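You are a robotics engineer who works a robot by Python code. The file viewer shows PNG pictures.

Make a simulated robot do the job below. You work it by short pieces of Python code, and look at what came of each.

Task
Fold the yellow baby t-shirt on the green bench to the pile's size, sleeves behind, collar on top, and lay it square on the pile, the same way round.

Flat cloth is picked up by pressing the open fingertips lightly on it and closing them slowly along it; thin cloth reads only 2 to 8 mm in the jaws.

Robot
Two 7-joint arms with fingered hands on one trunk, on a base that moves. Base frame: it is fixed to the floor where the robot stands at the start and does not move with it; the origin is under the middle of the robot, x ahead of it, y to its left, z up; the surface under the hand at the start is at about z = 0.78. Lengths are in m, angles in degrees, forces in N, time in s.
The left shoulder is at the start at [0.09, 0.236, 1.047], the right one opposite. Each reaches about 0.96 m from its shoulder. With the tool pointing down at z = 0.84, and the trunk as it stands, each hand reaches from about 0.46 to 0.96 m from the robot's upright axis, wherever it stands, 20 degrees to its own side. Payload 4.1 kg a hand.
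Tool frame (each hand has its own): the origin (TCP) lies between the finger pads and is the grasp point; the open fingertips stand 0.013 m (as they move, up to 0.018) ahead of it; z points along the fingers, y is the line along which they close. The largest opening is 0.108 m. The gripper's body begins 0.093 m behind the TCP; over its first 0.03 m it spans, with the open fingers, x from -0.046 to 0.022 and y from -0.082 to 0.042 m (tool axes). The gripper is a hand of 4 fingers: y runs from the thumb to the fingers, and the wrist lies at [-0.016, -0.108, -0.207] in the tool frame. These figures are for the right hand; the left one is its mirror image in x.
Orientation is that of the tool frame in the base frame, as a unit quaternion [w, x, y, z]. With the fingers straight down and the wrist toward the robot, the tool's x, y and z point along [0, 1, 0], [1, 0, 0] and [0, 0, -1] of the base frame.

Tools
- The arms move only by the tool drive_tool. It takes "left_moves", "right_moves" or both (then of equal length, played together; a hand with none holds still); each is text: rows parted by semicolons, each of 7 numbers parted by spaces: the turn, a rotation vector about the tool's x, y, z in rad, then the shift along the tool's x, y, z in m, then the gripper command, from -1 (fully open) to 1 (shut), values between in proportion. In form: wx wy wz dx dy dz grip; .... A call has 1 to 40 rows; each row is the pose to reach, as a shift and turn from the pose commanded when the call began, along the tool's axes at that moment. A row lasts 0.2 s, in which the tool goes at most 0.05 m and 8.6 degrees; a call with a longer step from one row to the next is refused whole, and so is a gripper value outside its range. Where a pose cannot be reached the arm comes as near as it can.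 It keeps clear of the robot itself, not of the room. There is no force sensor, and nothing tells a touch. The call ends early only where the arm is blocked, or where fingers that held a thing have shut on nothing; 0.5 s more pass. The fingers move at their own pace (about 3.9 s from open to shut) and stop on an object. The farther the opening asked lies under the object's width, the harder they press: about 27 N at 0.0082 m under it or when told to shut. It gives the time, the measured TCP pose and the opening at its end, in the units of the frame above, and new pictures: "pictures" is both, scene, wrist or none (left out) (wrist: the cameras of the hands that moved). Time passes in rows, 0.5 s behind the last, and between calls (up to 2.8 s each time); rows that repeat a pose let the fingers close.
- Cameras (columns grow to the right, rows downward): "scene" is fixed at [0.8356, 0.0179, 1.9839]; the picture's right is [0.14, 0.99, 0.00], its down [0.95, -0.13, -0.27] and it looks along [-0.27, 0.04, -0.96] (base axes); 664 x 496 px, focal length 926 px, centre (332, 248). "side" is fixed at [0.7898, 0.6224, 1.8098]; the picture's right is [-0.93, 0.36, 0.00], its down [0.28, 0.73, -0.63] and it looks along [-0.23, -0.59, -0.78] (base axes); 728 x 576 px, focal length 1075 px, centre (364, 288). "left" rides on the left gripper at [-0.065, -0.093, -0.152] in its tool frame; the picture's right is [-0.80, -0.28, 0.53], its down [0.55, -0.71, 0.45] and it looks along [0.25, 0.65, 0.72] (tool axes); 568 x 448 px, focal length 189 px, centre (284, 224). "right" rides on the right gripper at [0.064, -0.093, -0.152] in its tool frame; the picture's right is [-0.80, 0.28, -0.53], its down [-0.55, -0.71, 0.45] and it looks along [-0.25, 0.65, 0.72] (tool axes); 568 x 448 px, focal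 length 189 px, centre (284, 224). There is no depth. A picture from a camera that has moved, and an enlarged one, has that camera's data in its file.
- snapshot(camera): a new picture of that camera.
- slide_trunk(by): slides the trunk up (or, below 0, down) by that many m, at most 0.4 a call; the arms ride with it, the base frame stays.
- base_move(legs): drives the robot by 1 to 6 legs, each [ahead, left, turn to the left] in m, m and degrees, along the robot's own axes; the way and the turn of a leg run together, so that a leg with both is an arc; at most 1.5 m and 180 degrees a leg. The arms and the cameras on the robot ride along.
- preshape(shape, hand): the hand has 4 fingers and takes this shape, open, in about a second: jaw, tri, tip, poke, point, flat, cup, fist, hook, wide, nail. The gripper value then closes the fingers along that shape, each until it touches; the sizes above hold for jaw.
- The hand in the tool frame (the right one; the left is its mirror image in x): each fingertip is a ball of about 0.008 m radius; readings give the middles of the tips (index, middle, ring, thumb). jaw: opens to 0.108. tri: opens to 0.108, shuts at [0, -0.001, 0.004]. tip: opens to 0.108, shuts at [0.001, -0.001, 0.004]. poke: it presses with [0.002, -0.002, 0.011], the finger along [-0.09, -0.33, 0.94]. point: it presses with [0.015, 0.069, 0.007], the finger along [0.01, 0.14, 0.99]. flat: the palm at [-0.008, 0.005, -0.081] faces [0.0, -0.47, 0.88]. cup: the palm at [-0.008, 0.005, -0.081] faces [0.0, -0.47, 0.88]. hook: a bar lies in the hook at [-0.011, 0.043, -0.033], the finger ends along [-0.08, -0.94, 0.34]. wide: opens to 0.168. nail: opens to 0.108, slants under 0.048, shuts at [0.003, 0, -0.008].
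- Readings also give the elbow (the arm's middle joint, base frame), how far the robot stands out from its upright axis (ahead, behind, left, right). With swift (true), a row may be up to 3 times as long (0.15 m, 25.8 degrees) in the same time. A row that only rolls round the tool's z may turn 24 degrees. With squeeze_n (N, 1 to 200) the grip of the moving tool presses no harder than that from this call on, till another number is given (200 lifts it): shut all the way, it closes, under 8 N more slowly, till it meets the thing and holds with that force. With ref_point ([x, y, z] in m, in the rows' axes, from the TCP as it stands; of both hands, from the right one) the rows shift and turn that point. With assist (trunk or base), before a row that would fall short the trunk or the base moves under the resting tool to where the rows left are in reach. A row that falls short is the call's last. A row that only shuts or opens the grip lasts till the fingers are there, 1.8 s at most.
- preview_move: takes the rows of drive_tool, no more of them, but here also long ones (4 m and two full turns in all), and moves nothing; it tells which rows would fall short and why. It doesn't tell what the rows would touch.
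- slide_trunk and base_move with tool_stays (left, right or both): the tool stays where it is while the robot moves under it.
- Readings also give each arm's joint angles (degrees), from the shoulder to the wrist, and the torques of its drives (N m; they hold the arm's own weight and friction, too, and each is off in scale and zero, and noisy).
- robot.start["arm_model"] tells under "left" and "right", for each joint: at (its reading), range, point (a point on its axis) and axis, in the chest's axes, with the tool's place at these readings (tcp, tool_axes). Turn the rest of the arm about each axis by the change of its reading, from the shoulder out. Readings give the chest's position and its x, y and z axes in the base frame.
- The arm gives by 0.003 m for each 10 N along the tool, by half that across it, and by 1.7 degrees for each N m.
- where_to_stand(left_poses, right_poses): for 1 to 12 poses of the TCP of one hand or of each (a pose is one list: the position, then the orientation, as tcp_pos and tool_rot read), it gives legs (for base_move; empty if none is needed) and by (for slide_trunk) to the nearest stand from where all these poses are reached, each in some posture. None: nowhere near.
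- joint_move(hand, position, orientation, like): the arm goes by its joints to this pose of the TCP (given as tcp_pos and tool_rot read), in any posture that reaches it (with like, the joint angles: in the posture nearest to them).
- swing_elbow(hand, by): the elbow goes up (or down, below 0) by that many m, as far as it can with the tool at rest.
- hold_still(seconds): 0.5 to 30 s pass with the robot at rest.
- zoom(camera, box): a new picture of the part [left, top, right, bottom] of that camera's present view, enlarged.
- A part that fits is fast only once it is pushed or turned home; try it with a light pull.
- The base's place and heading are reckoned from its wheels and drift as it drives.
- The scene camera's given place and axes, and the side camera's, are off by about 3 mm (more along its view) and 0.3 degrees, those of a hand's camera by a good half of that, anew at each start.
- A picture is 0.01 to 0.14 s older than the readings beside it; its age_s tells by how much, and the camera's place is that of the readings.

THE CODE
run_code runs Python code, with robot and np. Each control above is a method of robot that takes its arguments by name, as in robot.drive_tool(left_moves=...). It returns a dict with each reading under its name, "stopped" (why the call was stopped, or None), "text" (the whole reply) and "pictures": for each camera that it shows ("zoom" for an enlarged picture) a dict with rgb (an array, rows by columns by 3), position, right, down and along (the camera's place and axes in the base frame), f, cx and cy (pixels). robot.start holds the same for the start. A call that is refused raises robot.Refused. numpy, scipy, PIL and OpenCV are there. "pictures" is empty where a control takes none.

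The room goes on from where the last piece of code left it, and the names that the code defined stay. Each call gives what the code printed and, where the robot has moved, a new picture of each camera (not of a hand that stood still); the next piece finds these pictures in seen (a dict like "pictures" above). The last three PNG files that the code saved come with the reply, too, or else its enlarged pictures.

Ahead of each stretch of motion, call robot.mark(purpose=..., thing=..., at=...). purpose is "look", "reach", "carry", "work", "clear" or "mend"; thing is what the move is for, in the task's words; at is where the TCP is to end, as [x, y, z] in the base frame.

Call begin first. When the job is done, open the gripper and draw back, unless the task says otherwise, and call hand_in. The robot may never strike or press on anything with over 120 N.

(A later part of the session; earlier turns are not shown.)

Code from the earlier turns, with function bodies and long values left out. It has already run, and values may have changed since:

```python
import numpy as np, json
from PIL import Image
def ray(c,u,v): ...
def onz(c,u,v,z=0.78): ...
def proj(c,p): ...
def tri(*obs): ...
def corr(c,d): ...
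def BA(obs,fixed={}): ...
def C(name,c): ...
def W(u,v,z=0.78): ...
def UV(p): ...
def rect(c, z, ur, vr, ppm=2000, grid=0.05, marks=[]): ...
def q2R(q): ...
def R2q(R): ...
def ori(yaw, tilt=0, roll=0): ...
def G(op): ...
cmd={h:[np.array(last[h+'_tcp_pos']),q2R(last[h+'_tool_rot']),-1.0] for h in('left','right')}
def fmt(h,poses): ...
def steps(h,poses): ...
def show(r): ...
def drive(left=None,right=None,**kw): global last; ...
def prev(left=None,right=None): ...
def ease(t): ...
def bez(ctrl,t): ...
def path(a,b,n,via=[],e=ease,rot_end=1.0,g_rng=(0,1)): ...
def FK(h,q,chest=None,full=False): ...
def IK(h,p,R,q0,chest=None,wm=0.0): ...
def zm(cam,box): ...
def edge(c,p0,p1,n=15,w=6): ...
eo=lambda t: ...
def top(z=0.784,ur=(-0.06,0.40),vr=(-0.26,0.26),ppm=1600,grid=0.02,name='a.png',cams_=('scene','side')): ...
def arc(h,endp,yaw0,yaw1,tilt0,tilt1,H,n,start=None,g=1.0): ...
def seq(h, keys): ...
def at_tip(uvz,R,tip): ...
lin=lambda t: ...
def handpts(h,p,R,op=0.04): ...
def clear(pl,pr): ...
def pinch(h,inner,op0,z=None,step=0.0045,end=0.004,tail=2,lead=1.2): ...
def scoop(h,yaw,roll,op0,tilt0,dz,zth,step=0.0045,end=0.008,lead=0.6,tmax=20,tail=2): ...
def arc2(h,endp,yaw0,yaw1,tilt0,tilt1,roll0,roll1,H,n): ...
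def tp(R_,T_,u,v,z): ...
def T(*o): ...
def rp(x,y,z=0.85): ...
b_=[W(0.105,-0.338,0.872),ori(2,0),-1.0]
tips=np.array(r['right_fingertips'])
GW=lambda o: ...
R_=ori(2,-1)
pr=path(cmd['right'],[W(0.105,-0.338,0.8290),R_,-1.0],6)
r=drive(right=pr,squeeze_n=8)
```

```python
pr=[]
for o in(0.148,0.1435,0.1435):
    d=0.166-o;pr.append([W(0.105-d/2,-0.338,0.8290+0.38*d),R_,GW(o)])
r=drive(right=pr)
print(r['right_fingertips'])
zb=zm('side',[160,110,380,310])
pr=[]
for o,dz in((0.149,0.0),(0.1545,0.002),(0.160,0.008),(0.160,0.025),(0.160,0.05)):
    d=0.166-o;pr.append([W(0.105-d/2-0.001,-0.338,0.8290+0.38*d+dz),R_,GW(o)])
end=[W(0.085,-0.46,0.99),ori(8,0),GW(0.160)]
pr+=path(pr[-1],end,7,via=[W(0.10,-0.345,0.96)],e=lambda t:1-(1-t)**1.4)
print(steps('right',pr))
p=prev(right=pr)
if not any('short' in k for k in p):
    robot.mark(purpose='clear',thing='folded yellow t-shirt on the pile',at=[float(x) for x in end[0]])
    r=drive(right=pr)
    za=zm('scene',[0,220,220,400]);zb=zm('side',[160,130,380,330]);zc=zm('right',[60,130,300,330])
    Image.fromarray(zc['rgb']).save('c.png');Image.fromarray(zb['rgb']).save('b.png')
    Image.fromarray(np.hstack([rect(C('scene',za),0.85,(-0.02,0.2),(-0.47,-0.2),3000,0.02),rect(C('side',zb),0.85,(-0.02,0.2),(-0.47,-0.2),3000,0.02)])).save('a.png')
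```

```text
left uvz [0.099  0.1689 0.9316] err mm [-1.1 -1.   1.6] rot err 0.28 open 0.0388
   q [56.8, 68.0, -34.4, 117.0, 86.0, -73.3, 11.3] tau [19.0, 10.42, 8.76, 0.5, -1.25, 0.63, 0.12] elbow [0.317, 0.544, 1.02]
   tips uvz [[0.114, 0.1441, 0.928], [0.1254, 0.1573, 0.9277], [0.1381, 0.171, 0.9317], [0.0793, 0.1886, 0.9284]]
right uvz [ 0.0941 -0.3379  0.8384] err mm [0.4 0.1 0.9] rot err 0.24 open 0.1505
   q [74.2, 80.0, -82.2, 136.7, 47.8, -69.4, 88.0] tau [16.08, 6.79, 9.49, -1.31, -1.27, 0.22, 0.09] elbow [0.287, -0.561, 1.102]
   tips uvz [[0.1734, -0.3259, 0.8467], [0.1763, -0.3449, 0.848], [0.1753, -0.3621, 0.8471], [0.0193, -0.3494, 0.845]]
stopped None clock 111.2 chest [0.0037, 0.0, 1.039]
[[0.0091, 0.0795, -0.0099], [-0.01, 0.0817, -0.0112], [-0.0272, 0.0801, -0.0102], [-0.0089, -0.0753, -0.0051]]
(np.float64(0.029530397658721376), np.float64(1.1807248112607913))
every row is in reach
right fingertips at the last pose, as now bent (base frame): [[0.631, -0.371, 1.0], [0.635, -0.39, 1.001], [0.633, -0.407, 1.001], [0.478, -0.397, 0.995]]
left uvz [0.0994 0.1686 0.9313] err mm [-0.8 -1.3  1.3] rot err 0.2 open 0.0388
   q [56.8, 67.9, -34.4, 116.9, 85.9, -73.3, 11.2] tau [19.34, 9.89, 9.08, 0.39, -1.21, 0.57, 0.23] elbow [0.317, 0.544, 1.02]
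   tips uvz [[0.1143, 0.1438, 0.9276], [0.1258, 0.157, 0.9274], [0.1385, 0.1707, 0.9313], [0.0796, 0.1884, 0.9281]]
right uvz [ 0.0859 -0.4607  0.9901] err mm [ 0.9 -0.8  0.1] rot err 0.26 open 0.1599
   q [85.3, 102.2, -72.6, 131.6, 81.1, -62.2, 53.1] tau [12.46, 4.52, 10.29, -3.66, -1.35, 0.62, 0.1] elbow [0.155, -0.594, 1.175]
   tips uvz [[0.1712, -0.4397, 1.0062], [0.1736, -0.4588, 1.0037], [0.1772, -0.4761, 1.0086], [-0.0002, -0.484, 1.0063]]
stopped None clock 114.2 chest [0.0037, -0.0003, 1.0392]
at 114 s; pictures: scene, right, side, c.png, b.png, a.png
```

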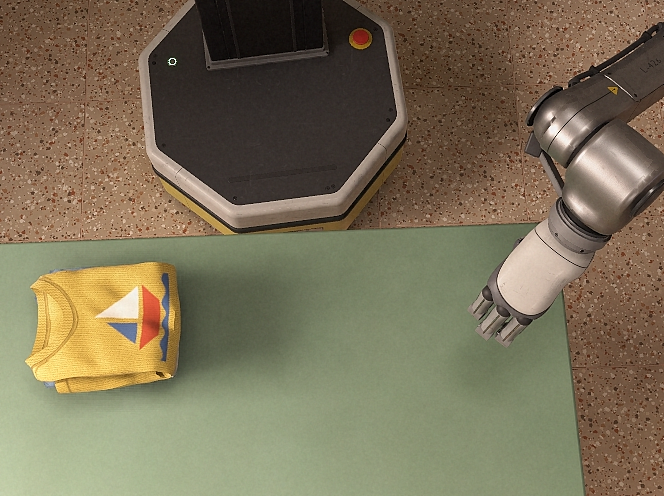

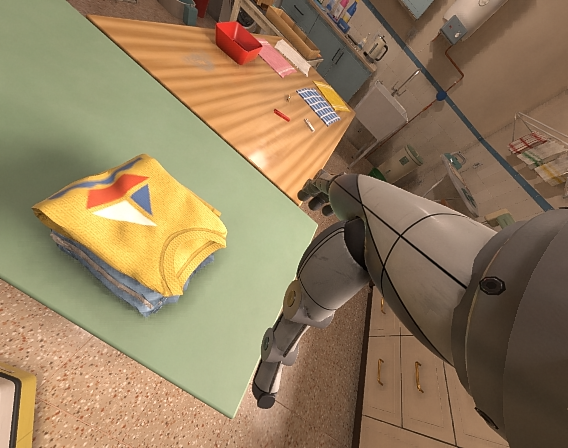

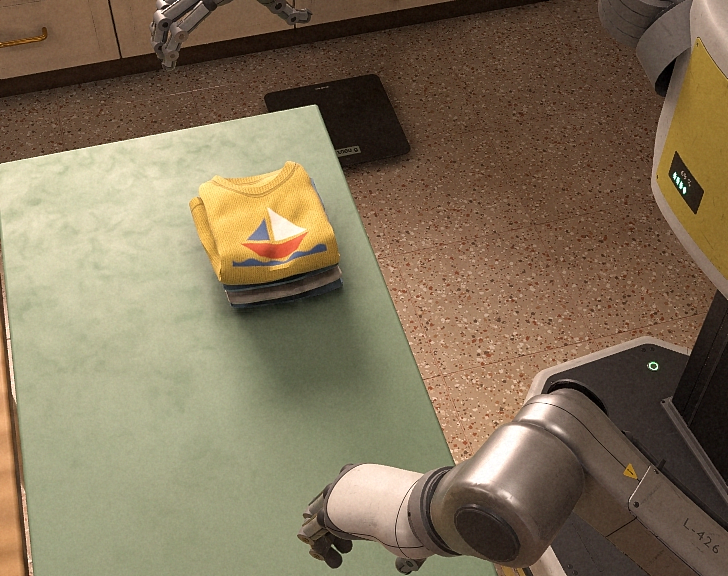

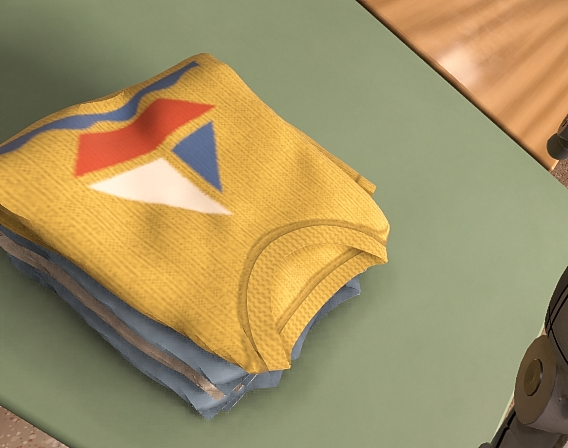

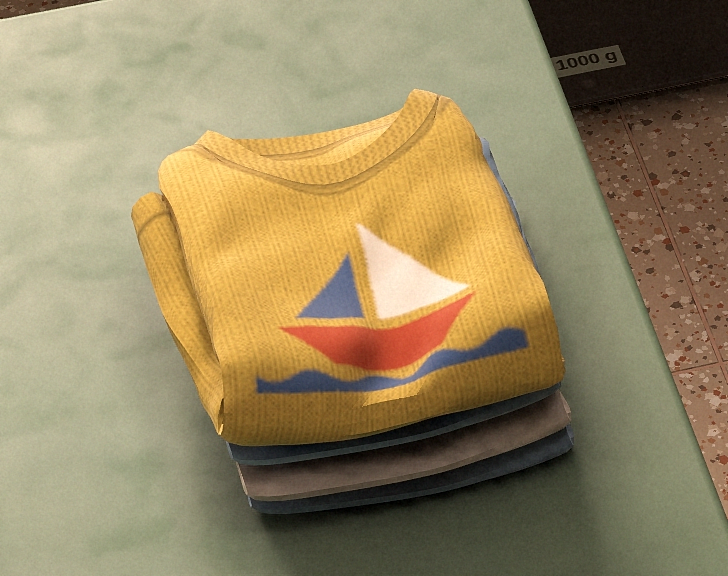

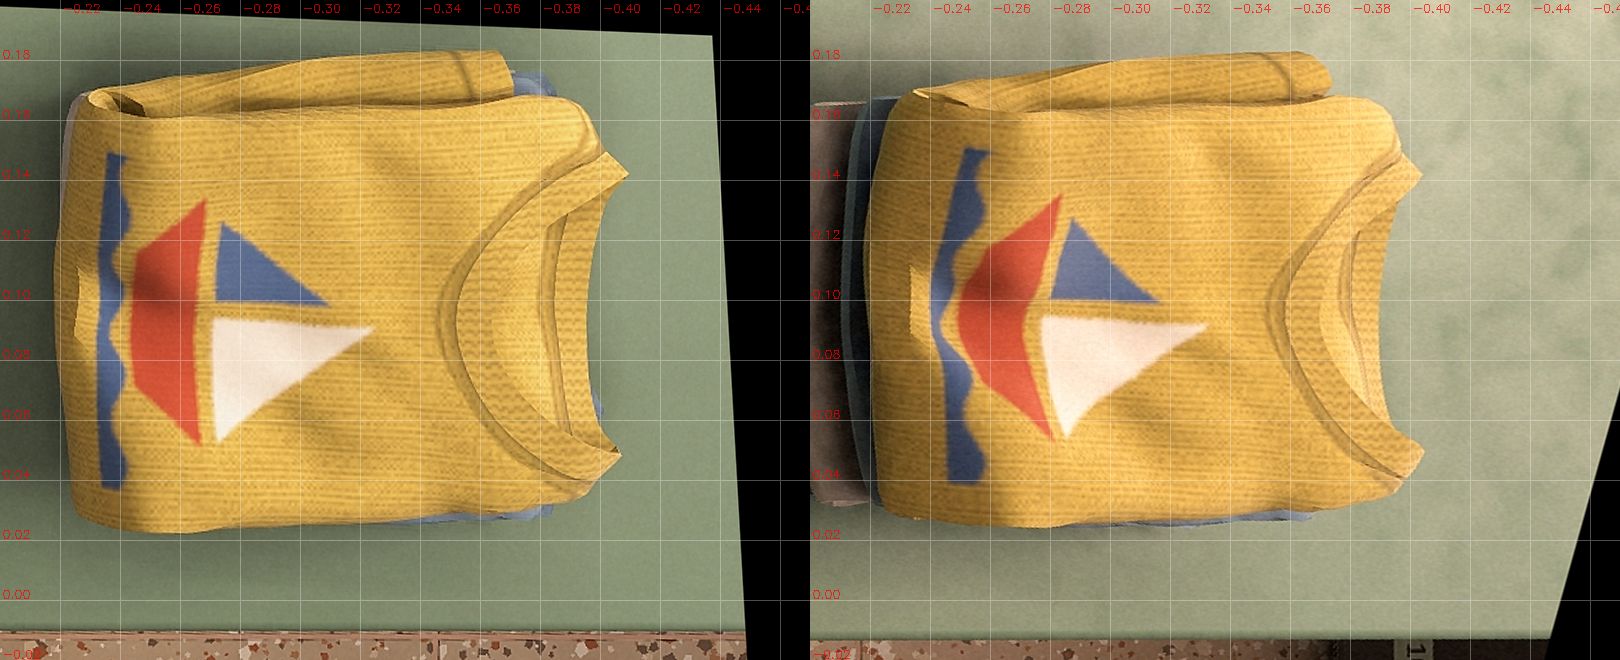

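```python
robot.mark(purpose='clear',thing='folded yellow t-shirt on the pile',at=[float(x) for x in cmd['left'][0]])
r=drive(left=[[cmd['left'][0],cmd['left'][1],-1.0]])
za=zm('scene',[10,230,230,410]);zb=zm('side',[170,150,390,330]);zd=zm('left',[340,20,470,122])
```

```text
left uvz [0.0993 0.1693 0.9307] err mm [-0.8 -0.6  0.7] rot err 0.28 open 0.1053
   q [56.7, 68.0, -34.4, 116.9, 85.9, -73.2, 11.1] tau [18.34, 11.27, 9.3, 0.53, -1.23, 0.76, 0.14] elbow [0.316, 0.544, 1.02]
   tips uvz [[0.1384, 0.1223, 0.9269], [0.1507, 0.1364, 0.9267], [0.1645, 0.1493, 0.9301], [0.0582, 0.2149, 0.9292]]
right uvz [ 0.0856 -0.4606  0.99  ] err mm [ 0.6 -0.6  0. ] rot err 0.17 open 0.1599
   q [85.3, 102.2, -72.6, 131.6, 81.0, -62.3, 53.1] tau [11.94, 4.61, 10.25, -4.34, -1.29, 0.63, 0.1] elbow [0.156, -0.594, 1.175]
   tips uvz [[0.1708, -0.4395, 1.0063], [0.1732, -0.4586, 1.0038], [0.1768, -0.4759, 1.0086], [-0.0005, -0.4838, 1.006]]
stopped None clock 116.6 chest [0.0036, -0.0003, 1.0392]
at 117 s; pictures: scene, left, side, 226_zoom.png, 227_zoom.png, 228_zoom.png
```

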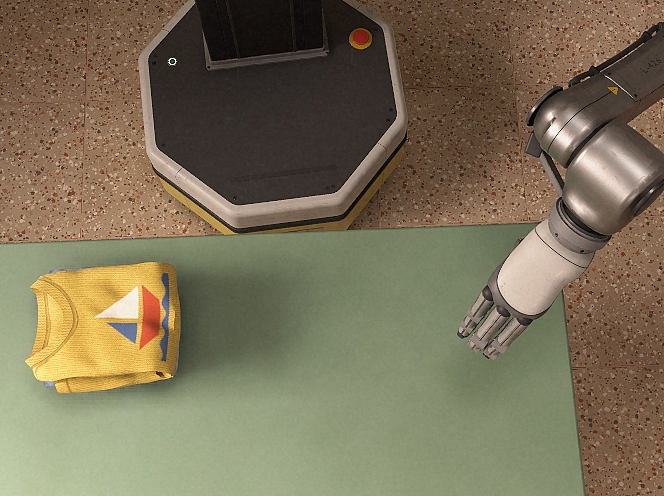

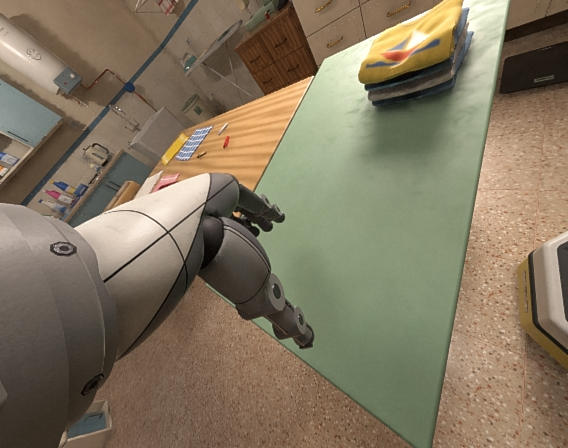

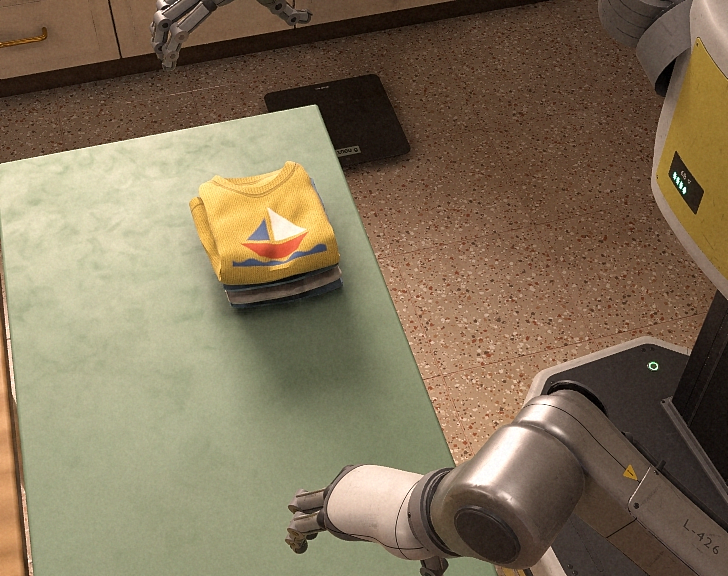

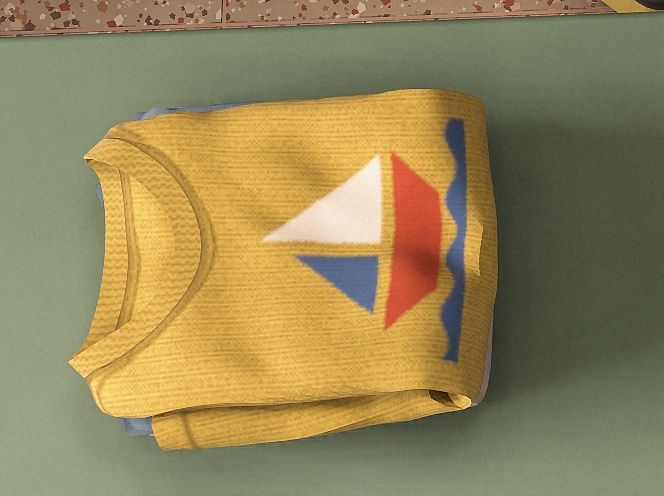

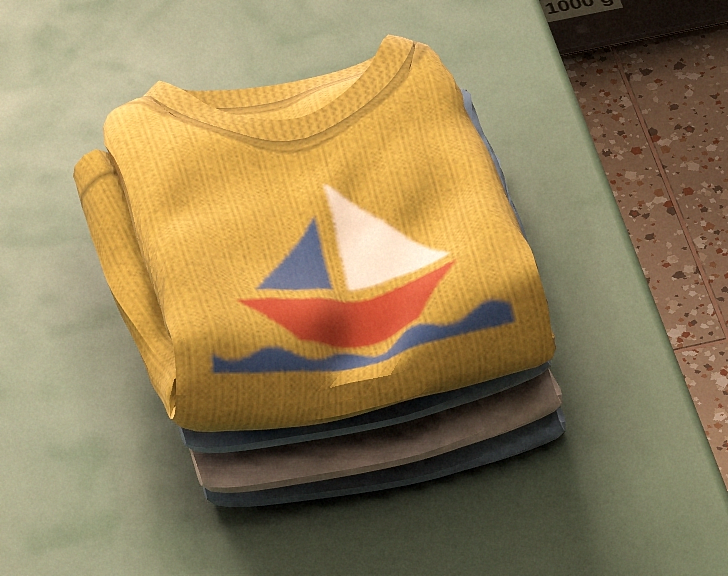

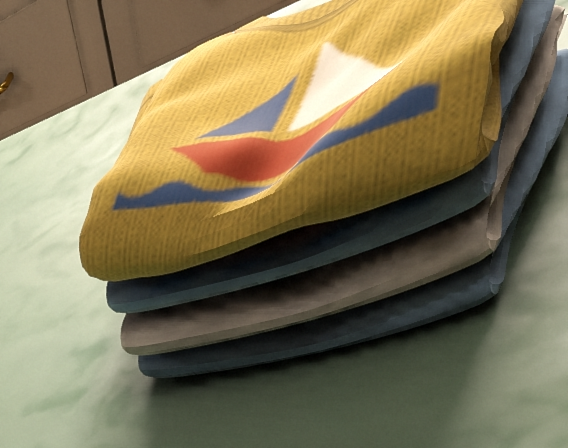

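Request:
hand_in()

```text
Handed in.
```

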